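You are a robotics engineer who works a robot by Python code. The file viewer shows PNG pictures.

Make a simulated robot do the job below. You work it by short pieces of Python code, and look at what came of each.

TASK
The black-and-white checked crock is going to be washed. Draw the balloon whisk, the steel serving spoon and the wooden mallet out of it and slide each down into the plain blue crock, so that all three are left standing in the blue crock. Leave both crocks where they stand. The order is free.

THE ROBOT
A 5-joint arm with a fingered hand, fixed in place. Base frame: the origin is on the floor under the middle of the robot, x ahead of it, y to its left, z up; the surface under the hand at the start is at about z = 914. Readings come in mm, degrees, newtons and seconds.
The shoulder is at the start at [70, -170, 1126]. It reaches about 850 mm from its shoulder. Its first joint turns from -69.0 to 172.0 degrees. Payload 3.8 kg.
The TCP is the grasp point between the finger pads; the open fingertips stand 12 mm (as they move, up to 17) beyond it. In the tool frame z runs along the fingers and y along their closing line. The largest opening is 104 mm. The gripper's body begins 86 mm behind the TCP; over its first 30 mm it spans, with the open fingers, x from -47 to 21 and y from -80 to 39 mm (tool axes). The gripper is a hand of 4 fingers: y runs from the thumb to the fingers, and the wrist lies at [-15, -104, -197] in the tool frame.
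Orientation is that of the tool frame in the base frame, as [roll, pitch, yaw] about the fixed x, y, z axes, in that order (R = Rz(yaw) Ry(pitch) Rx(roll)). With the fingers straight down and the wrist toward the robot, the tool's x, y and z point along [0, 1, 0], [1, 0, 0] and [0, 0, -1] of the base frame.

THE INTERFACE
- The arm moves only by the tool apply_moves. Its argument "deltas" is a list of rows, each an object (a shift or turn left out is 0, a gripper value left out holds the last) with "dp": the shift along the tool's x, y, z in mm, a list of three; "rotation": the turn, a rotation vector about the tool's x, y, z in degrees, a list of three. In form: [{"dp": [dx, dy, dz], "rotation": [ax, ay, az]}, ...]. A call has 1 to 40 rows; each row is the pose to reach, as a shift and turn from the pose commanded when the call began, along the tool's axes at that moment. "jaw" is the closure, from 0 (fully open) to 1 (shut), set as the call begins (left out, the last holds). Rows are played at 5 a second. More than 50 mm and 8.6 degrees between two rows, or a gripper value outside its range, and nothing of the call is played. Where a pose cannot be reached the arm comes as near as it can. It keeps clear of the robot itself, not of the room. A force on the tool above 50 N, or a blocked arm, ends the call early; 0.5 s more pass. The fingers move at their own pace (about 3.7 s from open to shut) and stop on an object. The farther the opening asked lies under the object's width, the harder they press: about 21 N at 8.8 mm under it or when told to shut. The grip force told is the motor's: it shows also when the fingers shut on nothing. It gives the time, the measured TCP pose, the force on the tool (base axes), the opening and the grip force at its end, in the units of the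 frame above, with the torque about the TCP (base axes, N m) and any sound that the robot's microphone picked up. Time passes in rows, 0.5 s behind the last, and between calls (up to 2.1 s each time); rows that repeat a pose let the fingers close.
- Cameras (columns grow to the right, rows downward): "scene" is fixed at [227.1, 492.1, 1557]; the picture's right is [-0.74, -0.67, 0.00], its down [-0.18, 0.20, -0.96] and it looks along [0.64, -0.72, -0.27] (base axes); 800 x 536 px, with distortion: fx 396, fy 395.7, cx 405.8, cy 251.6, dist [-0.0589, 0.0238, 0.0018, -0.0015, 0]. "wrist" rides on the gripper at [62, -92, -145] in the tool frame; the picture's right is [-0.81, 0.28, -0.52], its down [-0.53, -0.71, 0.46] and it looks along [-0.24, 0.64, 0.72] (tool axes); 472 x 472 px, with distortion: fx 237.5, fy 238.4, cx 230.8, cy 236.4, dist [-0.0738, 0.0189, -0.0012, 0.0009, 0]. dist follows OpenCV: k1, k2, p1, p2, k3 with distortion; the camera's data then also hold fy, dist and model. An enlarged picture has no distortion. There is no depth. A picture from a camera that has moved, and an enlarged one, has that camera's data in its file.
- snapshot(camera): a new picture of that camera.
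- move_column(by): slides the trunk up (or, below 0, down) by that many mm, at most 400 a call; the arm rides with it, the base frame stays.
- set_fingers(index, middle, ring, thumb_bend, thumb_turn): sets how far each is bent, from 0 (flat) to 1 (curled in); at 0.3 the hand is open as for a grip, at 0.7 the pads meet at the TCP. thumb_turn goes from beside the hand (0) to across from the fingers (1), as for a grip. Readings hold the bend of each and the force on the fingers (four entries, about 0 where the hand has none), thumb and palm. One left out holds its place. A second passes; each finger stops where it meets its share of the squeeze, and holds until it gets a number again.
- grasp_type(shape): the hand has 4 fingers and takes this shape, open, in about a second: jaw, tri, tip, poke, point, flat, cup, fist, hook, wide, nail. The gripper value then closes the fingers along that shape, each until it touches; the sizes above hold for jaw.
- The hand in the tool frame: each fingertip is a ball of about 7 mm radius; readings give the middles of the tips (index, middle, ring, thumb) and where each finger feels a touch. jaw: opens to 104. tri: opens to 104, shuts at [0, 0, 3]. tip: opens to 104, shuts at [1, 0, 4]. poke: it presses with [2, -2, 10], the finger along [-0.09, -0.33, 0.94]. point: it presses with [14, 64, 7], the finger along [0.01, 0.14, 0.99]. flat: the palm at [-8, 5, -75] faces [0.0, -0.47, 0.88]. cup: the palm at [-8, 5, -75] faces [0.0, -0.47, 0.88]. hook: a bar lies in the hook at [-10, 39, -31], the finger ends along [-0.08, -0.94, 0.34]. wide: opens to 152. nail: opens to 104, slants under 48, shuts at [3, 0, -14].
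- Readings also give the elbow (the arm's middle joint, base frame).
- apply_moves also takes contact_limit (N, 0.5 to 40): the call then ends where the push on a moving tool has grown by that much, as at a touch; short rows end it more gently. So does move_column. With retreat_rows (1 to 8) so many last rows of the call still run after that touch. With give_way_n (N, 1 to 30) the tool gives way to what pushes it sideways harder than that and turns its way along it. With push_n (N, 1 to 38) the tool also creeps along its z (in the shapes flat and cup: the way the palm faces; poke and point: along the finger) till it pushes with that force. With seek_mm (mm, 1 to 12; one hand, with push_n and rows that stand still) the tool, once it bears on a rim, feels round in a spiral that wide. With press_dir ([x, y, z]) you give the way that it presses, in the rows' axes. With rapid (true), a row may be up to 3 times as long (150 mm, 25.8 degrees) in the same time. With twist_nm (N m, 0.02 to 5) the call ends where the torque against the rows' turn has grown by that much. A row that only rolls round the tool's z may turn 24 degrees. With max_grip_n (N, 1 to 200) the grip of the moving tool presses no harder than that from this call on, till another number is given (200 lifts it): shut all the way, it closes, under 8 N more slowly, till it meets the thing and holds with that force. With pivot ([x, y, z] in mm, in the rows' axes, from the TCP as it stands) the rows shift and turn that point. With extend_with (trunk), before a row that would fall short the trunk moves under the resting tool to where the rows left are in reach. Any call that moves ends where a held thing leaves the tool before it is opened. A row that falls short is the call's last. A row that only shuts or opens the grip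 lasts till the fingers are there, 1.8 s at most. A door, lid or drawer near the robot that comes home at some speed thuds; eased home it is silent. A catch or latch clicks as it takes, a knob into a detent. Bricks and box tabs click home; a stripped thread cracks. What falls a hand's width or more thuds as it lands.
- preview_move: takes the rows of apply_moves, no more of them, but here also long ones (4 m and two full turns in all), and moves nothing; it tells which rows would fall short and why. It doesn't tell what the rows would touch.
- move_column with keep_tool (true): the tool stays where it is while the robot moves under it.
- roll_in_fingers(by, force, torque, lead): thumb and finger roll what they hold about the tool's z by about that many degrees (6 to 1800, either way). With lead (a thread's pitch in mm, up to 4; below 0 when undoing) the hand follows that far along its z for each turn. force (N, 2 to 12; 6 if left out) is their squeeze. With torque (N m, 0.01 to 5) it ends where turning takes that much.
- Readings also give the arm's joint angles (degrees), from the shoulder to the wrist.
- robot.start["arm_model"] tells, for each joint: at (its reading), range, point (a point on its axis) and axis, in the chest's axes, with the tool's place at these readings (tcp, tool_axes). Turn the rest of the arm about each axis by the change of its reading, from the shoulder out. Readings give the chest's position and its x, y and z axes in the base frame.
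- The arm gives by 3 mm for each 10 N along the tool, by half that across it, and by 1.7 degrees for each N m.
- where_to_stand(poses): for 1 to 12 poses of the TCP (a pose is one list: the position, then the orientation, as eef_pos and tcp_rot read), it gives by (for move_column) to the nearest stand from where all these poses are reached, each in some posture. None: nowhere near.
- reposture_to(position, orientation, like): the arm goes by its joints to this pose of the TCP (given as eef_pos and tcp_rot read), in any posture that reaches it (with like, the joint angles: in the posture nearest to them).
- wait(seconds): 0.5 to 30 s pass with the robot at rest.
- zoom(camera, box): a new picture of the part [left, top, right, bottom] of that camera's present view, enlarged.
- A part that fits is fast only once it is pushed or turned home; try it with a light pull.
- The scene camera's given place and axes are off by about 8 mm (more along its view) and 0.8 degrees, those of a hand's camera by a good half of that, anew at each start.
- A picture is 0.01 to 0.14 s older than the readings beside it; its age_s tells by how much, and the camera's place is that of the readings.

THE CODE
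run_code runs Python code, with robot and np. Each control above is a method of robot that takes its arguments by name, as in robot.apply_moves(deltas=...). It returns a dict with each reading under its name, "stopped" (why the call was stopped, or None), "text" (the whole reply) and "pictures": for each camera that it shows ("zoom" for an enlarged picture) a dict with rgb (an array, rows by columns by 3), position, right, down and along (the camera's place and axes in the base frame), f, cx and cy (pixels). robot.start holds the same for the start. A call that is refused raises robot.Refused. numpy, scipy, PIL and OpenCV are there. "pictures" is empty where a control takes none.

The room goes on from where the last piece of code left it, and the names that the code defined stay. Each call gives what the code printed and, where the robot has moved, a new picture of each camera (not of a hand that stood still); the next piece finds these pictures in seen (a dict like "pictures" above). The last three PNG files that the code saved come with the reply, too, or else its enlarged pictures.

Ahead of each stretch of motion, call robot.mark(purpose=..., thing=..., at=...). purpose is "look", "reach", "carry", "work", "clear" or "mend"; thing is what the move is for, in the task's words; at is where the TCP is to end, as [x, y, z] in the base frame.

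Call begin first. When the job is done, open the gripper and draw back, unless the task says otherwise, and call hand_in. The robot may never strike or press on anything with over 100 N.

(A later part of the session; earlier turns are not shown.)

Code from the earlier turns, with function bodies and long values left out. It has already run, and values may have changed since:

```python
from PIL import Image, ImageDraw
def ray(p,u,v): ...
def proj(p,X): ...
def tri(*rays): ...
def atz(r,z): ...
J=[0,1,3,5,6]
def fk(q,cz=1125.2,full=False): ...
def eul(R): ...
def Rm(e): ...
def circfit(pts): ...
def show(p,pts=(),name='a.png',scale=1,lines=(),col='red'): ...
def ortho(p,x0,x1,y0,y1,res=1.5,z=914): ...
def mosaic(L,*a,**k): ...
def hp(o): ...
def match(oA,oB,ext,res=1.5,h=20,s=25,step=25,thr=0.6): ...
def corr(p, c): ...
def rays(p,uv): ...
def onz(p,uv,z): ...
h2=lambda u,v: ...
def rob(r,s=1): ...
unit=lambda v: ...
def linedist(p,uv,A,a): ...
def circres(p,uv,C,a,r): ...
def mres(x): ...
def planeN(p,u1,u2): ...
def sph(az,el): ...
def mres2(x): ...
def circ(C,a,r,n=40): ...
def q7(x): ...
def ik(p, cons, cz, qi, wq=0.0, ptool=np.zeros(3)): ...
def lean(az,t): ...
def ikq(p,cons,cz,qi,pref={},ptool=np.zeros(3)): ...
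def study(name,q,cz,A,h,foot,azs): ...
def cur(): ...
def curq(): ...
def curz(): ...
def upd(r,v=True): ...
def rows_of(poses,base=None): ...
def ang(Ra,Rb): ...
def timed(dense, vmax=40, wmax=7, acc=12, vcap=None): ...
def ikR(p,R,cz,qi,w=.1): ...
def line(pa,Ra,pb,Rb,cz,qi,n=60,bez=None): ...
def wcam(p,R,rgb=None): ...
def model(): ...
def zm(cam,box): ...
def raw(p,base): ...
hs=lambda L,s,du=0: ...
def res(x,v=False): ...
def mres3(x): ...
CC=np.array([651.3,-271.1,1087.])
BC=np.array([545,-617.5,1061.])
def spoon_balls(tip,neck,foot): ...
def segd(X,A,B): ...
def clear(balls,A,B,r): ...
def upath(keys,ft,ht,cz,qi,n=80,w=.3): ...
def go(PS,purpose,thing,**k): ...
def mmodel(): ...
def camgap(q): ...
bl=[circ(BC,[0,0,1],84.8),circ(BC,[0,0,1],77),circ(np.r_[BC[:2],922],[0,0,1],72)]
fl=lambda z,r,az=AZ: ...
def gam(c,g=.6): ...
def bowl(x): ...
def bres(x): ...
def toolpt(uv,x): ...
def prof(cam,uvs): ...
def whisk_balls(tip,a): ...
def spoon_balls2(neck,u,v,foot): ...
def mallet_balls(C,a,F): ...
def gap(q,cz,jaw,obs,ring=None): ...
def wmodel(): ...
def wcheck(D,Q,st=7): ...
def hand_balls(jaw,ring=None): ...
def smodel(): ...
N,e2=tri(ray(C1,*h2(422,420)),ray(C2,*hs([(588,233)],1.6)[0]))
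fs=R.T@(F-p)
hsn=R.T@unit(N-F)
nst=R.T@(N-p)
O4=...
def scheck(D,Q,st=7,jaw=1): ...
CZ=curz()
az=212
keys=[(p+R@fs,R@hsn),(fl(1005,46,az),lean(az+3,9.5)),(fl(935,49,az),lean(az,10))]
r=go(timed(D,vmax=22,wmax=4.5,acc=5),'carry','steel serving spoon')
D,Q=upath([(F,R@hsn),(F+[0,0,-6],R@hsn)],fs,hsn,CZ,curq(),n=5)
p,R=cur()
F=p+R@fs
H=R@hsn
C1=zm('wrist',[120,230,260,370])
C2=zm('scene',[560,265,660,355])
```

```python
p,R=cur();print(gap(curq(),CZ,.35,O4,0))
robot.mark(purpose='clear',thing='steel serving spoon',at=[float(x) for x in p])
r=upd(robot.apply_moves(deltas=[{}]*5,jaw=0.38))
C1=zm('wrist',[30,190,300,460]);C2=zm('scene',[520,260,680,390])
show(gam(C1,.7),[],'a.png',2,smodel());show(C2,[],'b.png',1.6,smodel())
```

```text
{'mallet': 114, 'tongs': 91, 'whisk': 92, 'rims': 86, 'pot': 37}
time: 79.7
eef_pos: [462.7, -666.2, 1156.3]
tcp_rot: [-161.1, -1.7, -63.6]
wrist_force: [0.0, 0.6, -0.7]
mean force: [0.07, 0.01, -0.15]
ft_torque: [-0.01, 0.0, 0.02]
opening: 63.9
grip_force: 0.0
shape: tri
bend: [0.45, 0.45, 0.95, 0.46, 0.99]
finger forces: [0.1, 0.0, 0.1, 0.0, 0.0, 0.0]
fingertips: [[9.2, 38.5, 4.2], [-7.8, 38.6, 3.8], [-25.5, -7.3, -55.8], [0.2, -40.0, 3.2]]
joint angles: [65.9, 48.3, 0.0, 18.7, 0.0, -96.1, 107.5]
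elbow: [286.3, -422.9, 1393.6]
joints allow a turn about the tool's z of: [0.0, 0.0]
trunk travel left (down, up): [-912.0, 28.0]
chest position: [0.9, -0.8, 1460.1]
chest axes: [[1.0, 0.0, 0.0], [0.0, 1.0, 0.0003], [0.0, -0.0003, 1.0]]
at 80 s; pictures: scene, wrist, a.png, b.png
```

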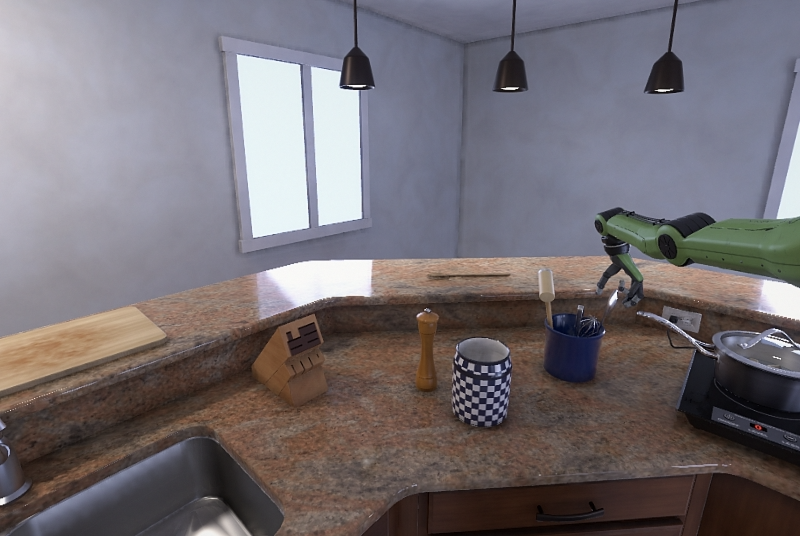

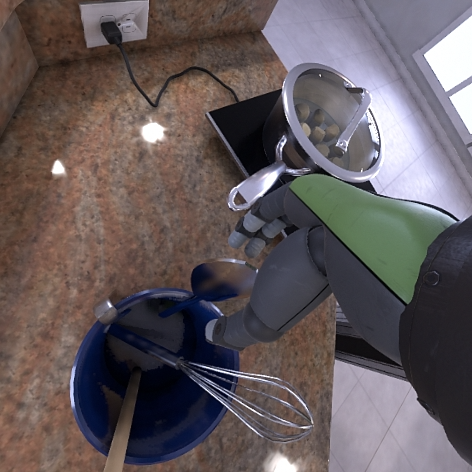

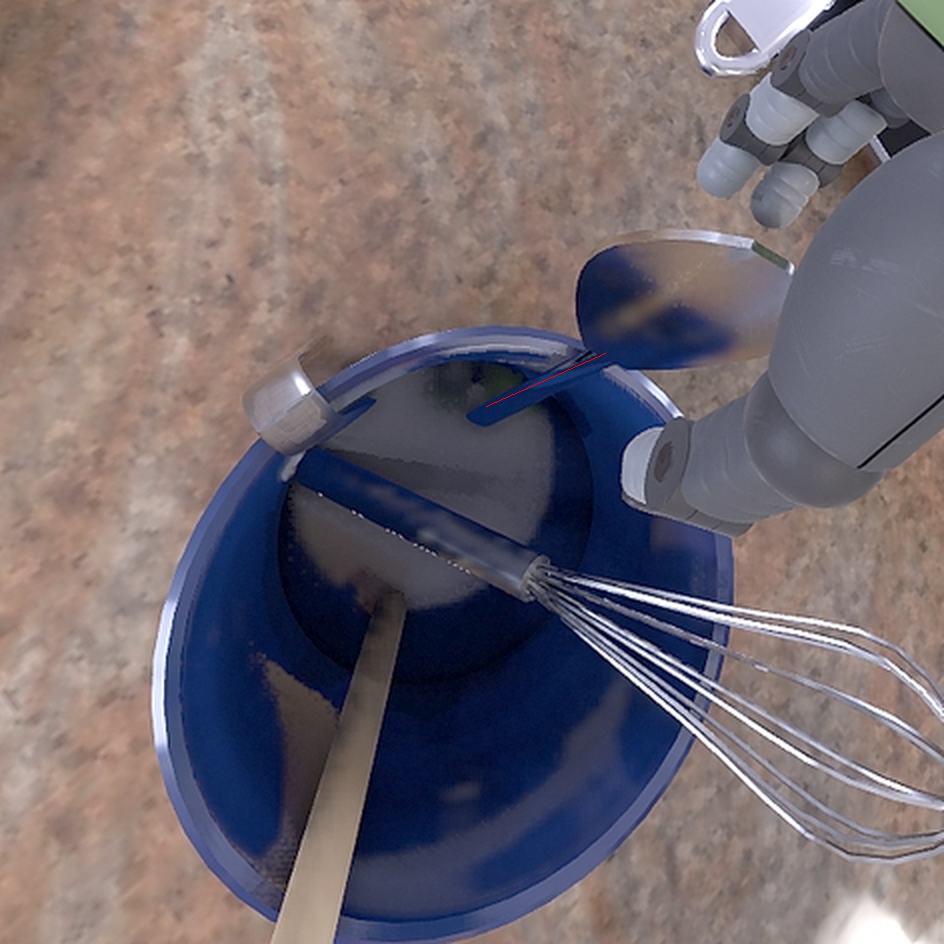

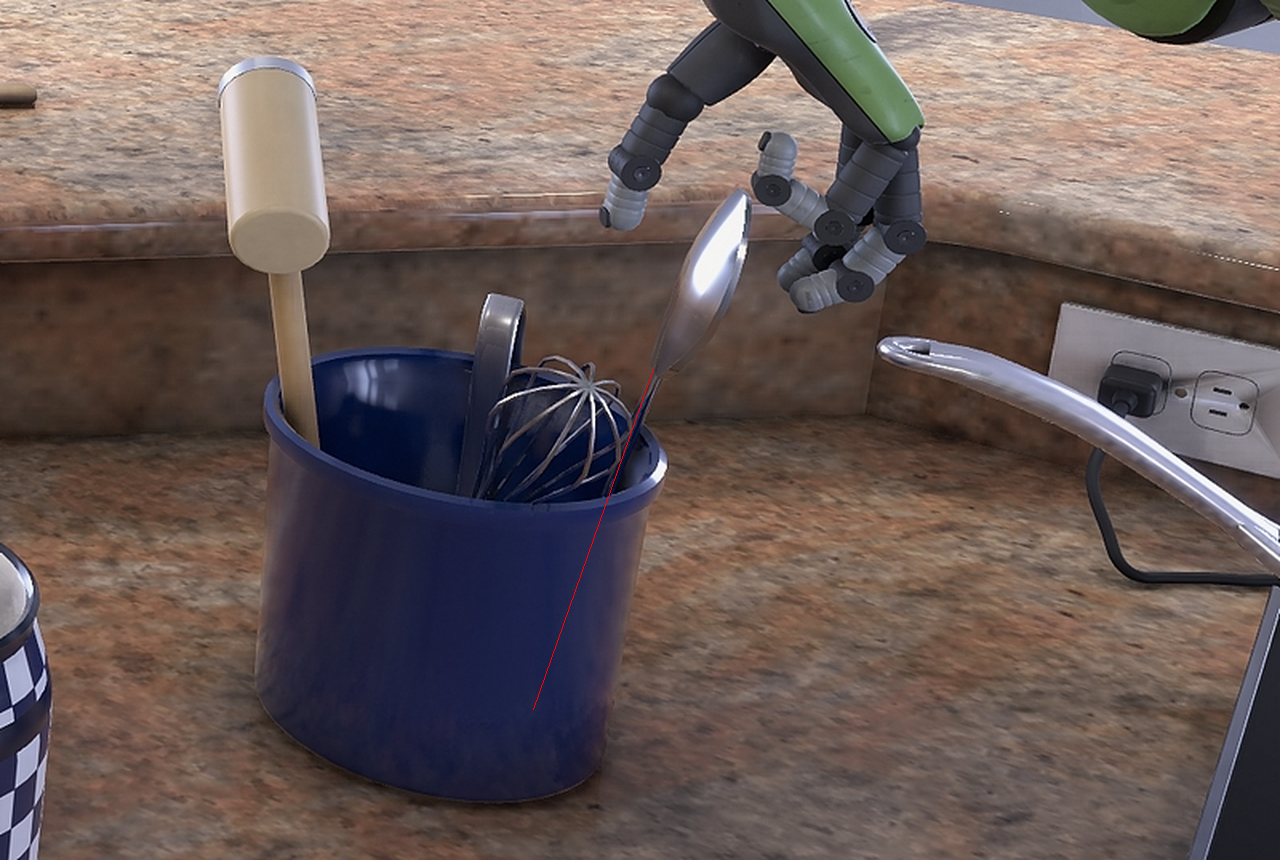

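```python
p,R=cur();CZ=curz();H=R@hsn;u=unit(H+0.1*R[:,1])
O5=dict(O4);O5['spoon']=spoon_balls2(p+R@nst,u,unit(R[:,0]-u*(u@R[:,0])),p+R@fs)
pe=np.array([485,-610,1375.]);qe=ikq(pe,[],CZ,curq(),{5:(-105,.3),6:(80,.3)});pe,Re=fk(qe,CZ);print(qe)
D,Q=line(p,R,pe,Re,CZ,curq(),n=60,bez=[p-130*R[:,2]])
G=[gap(q,CZ,j,O5,0) for q,j in zip(Q,np.maximum(0,np.linspace(.38,-.5,60)))];m={k:min(x[k] for x in G) for k in O5};print(m,Q[::10][:,J])
if min(m.values())>=10:
    go(timed(D,vmax=32,wmax=6,acc=6),'clear','steel serving spoon',jaw=0.0)
C1=zm('wrist',[20,220,272,472]);C2=zm('scene',[410,255,670,435])
show(gam(C1,.7),[],'a.png',2);show(C2,[],'b.png',1.6,[circ(BC,[0,0,1],84.8),circ(CC,[0,0,1],66.8)])
```

```text
[ 105.88   53.17    0.      4.      0.   -108.45   79.42]
{'mallet': 115, 'tongs': 89, 'whisk': 92, 'rims': 84, 'pot': 39, 'spoon': 19} [[  65.93   48.18   18.57  -95.64  107.71]
 [  73.24   51.23   15.15  -98.83   99.36]
 [  80.34   53.53   12.66 -101.66   92.3 ]
 [  86.96   54.86   11.11 -104.47   86.8 ]
 [  93.34   55.18    9.65 -106.92   82.85]
 [  99.81   54.52    7.37 -108.44   80.39]]
time: 82.6
eef_pos: [483.9, -609.0, 1373.9]
tcp_rot: [-129.7, 2.5, -40.5]
wrist_force: [0.0, -0.5, 0.5]
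ft_torque: [0.01, 0.0, 0.02]
opening: 96.1
grip_force: 0.1
shape: tri
bend: [0.32, 0.3, 0.95, 0.33, 0.97]
finger forces: [0.1, 0.0, 0.1, 0.1, 0.0, 0.0]
fingertips: [[8.0, 58.2, 3.3], [-7.7, 59.3, 3.9], [-25.5, -7.3, -55.8], [0.1, -59.5, 1.7]]
joint angles: [105.7, 53.3, 0.0, 4.3, 0.0, -108.9, 79.2]
elbow: [258.2, -439.7, 1545.8]
joints allow a turn about the tool's z of: [0.0, 0.0]
trunk travel left (down, up): [-912.0, 28.0]
chest position: [0.9, -0.8, 1460.1]
chest axes: [[1.0, 0.0, -0.0001], [0.0, 1.0, 0.0003], [0.0001, -0.0003, 1.0]]
rows 13 miss [-1.16  1.06 -1.09] 0.33
at 83 s; pictures: scene, wrist, a.png, b.png
```

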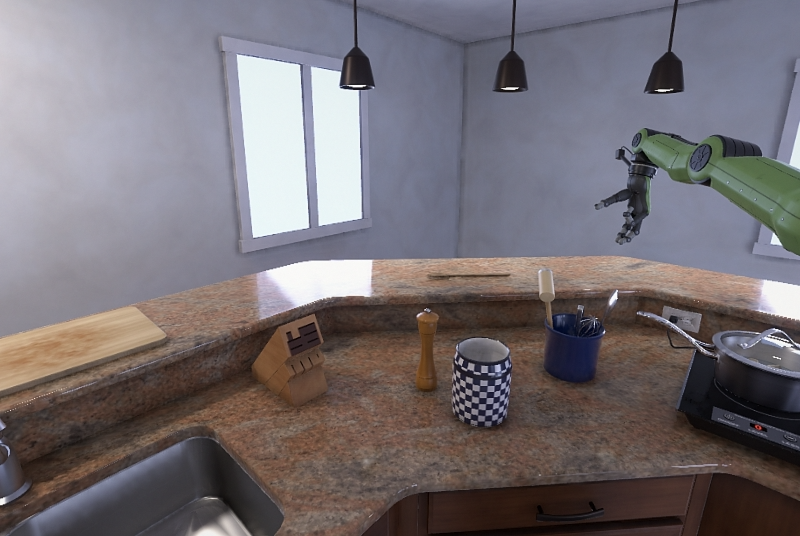

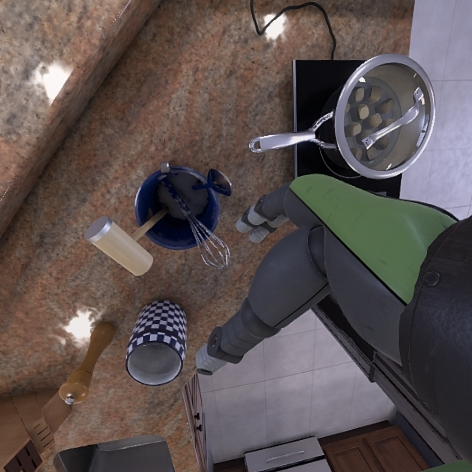

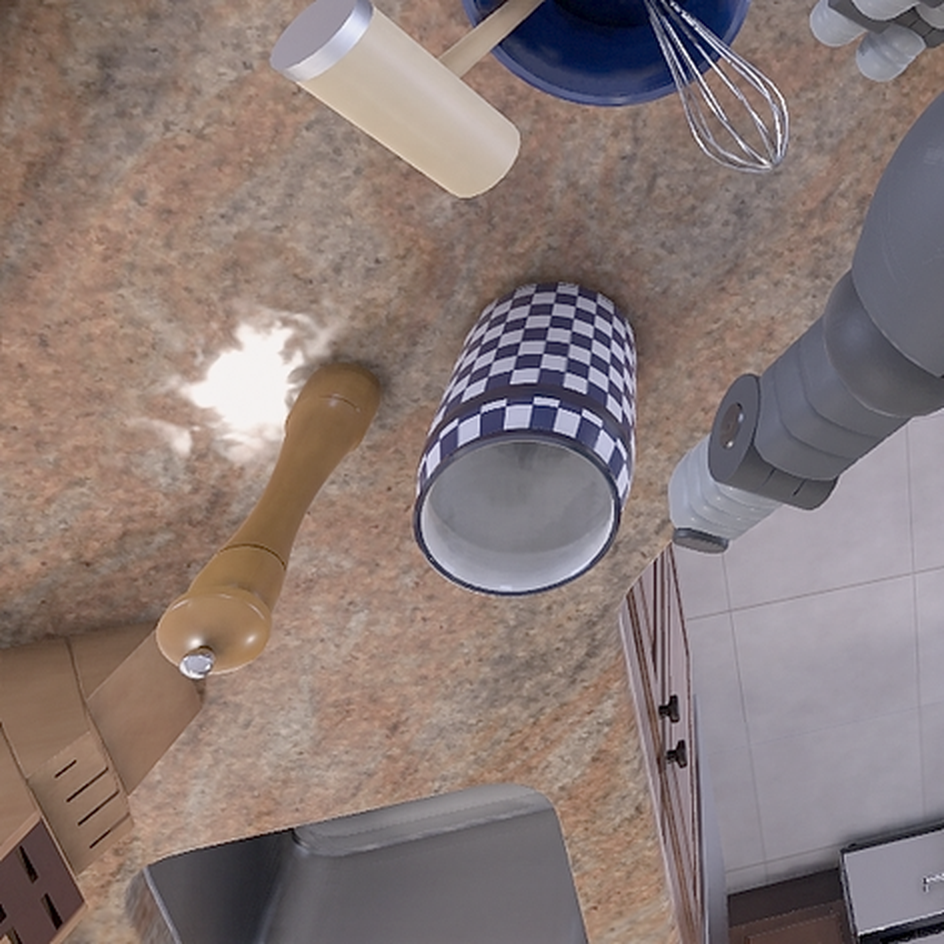

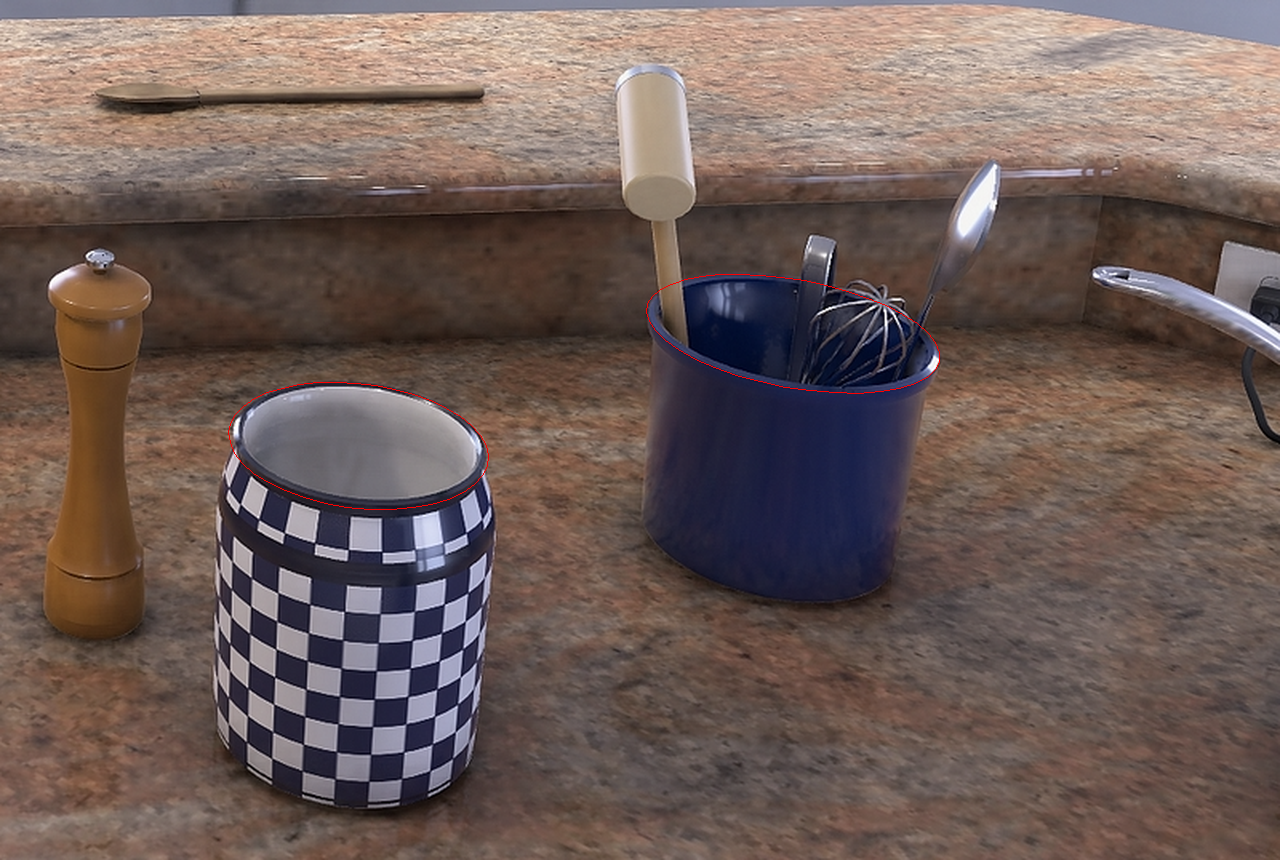

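```python
a=zm('wrist',[75,130,245,300]);r=upd(robot.wait(seconds=2),False);b=zm('wrist',[75,130,245,300]);print(r['opening'],r['stopped'])
Image.fromarray(np.hstack([gam(a,.7)['rgb'],gam(b,.7)['rgb']])).resize((1888,944),Image.LANCZOS).save('a.png')
```

```text
96.1 None
at 87 s; pictures: scene, wrist, a.png
```

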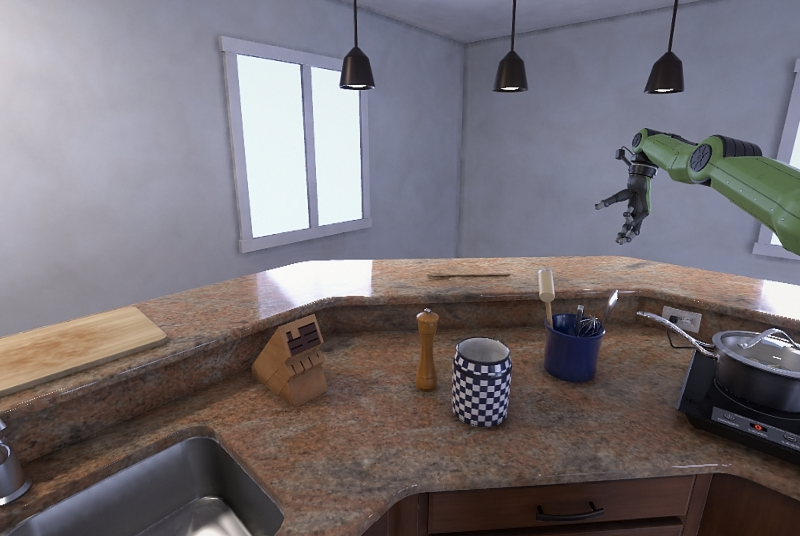

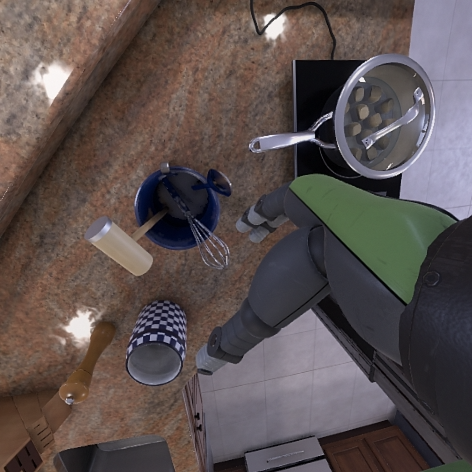

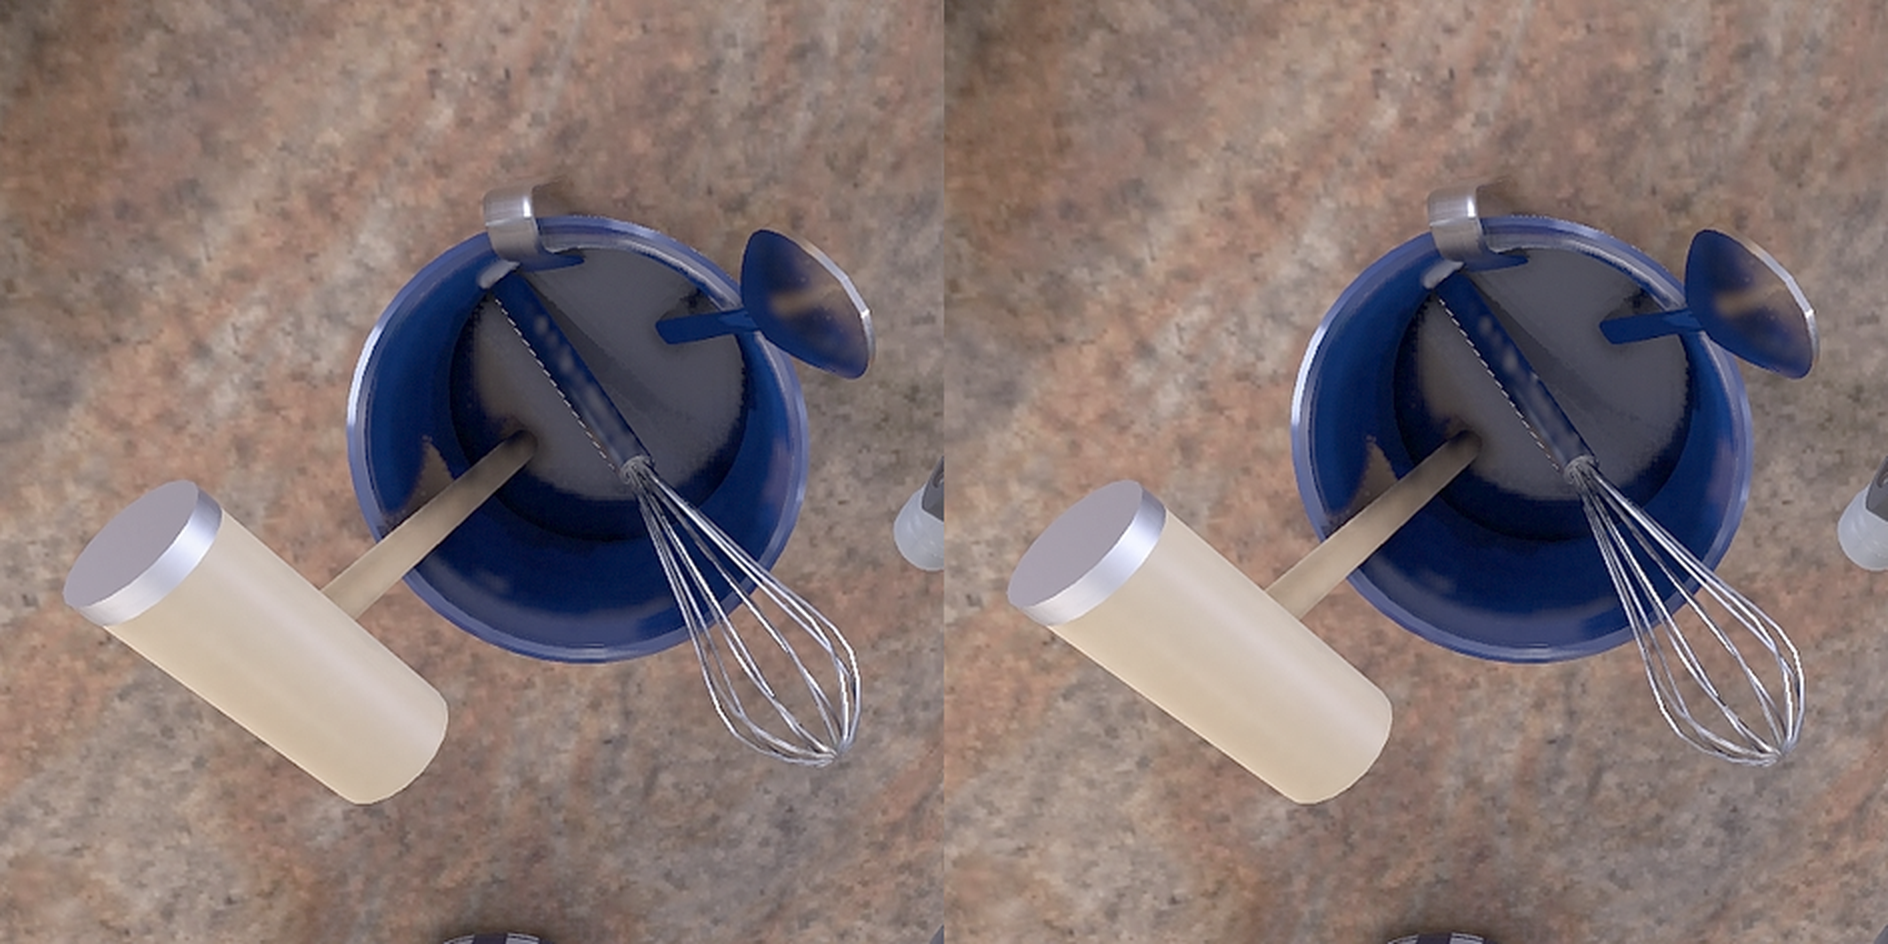

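Request:
hand_in()

```text
Handed in.
```

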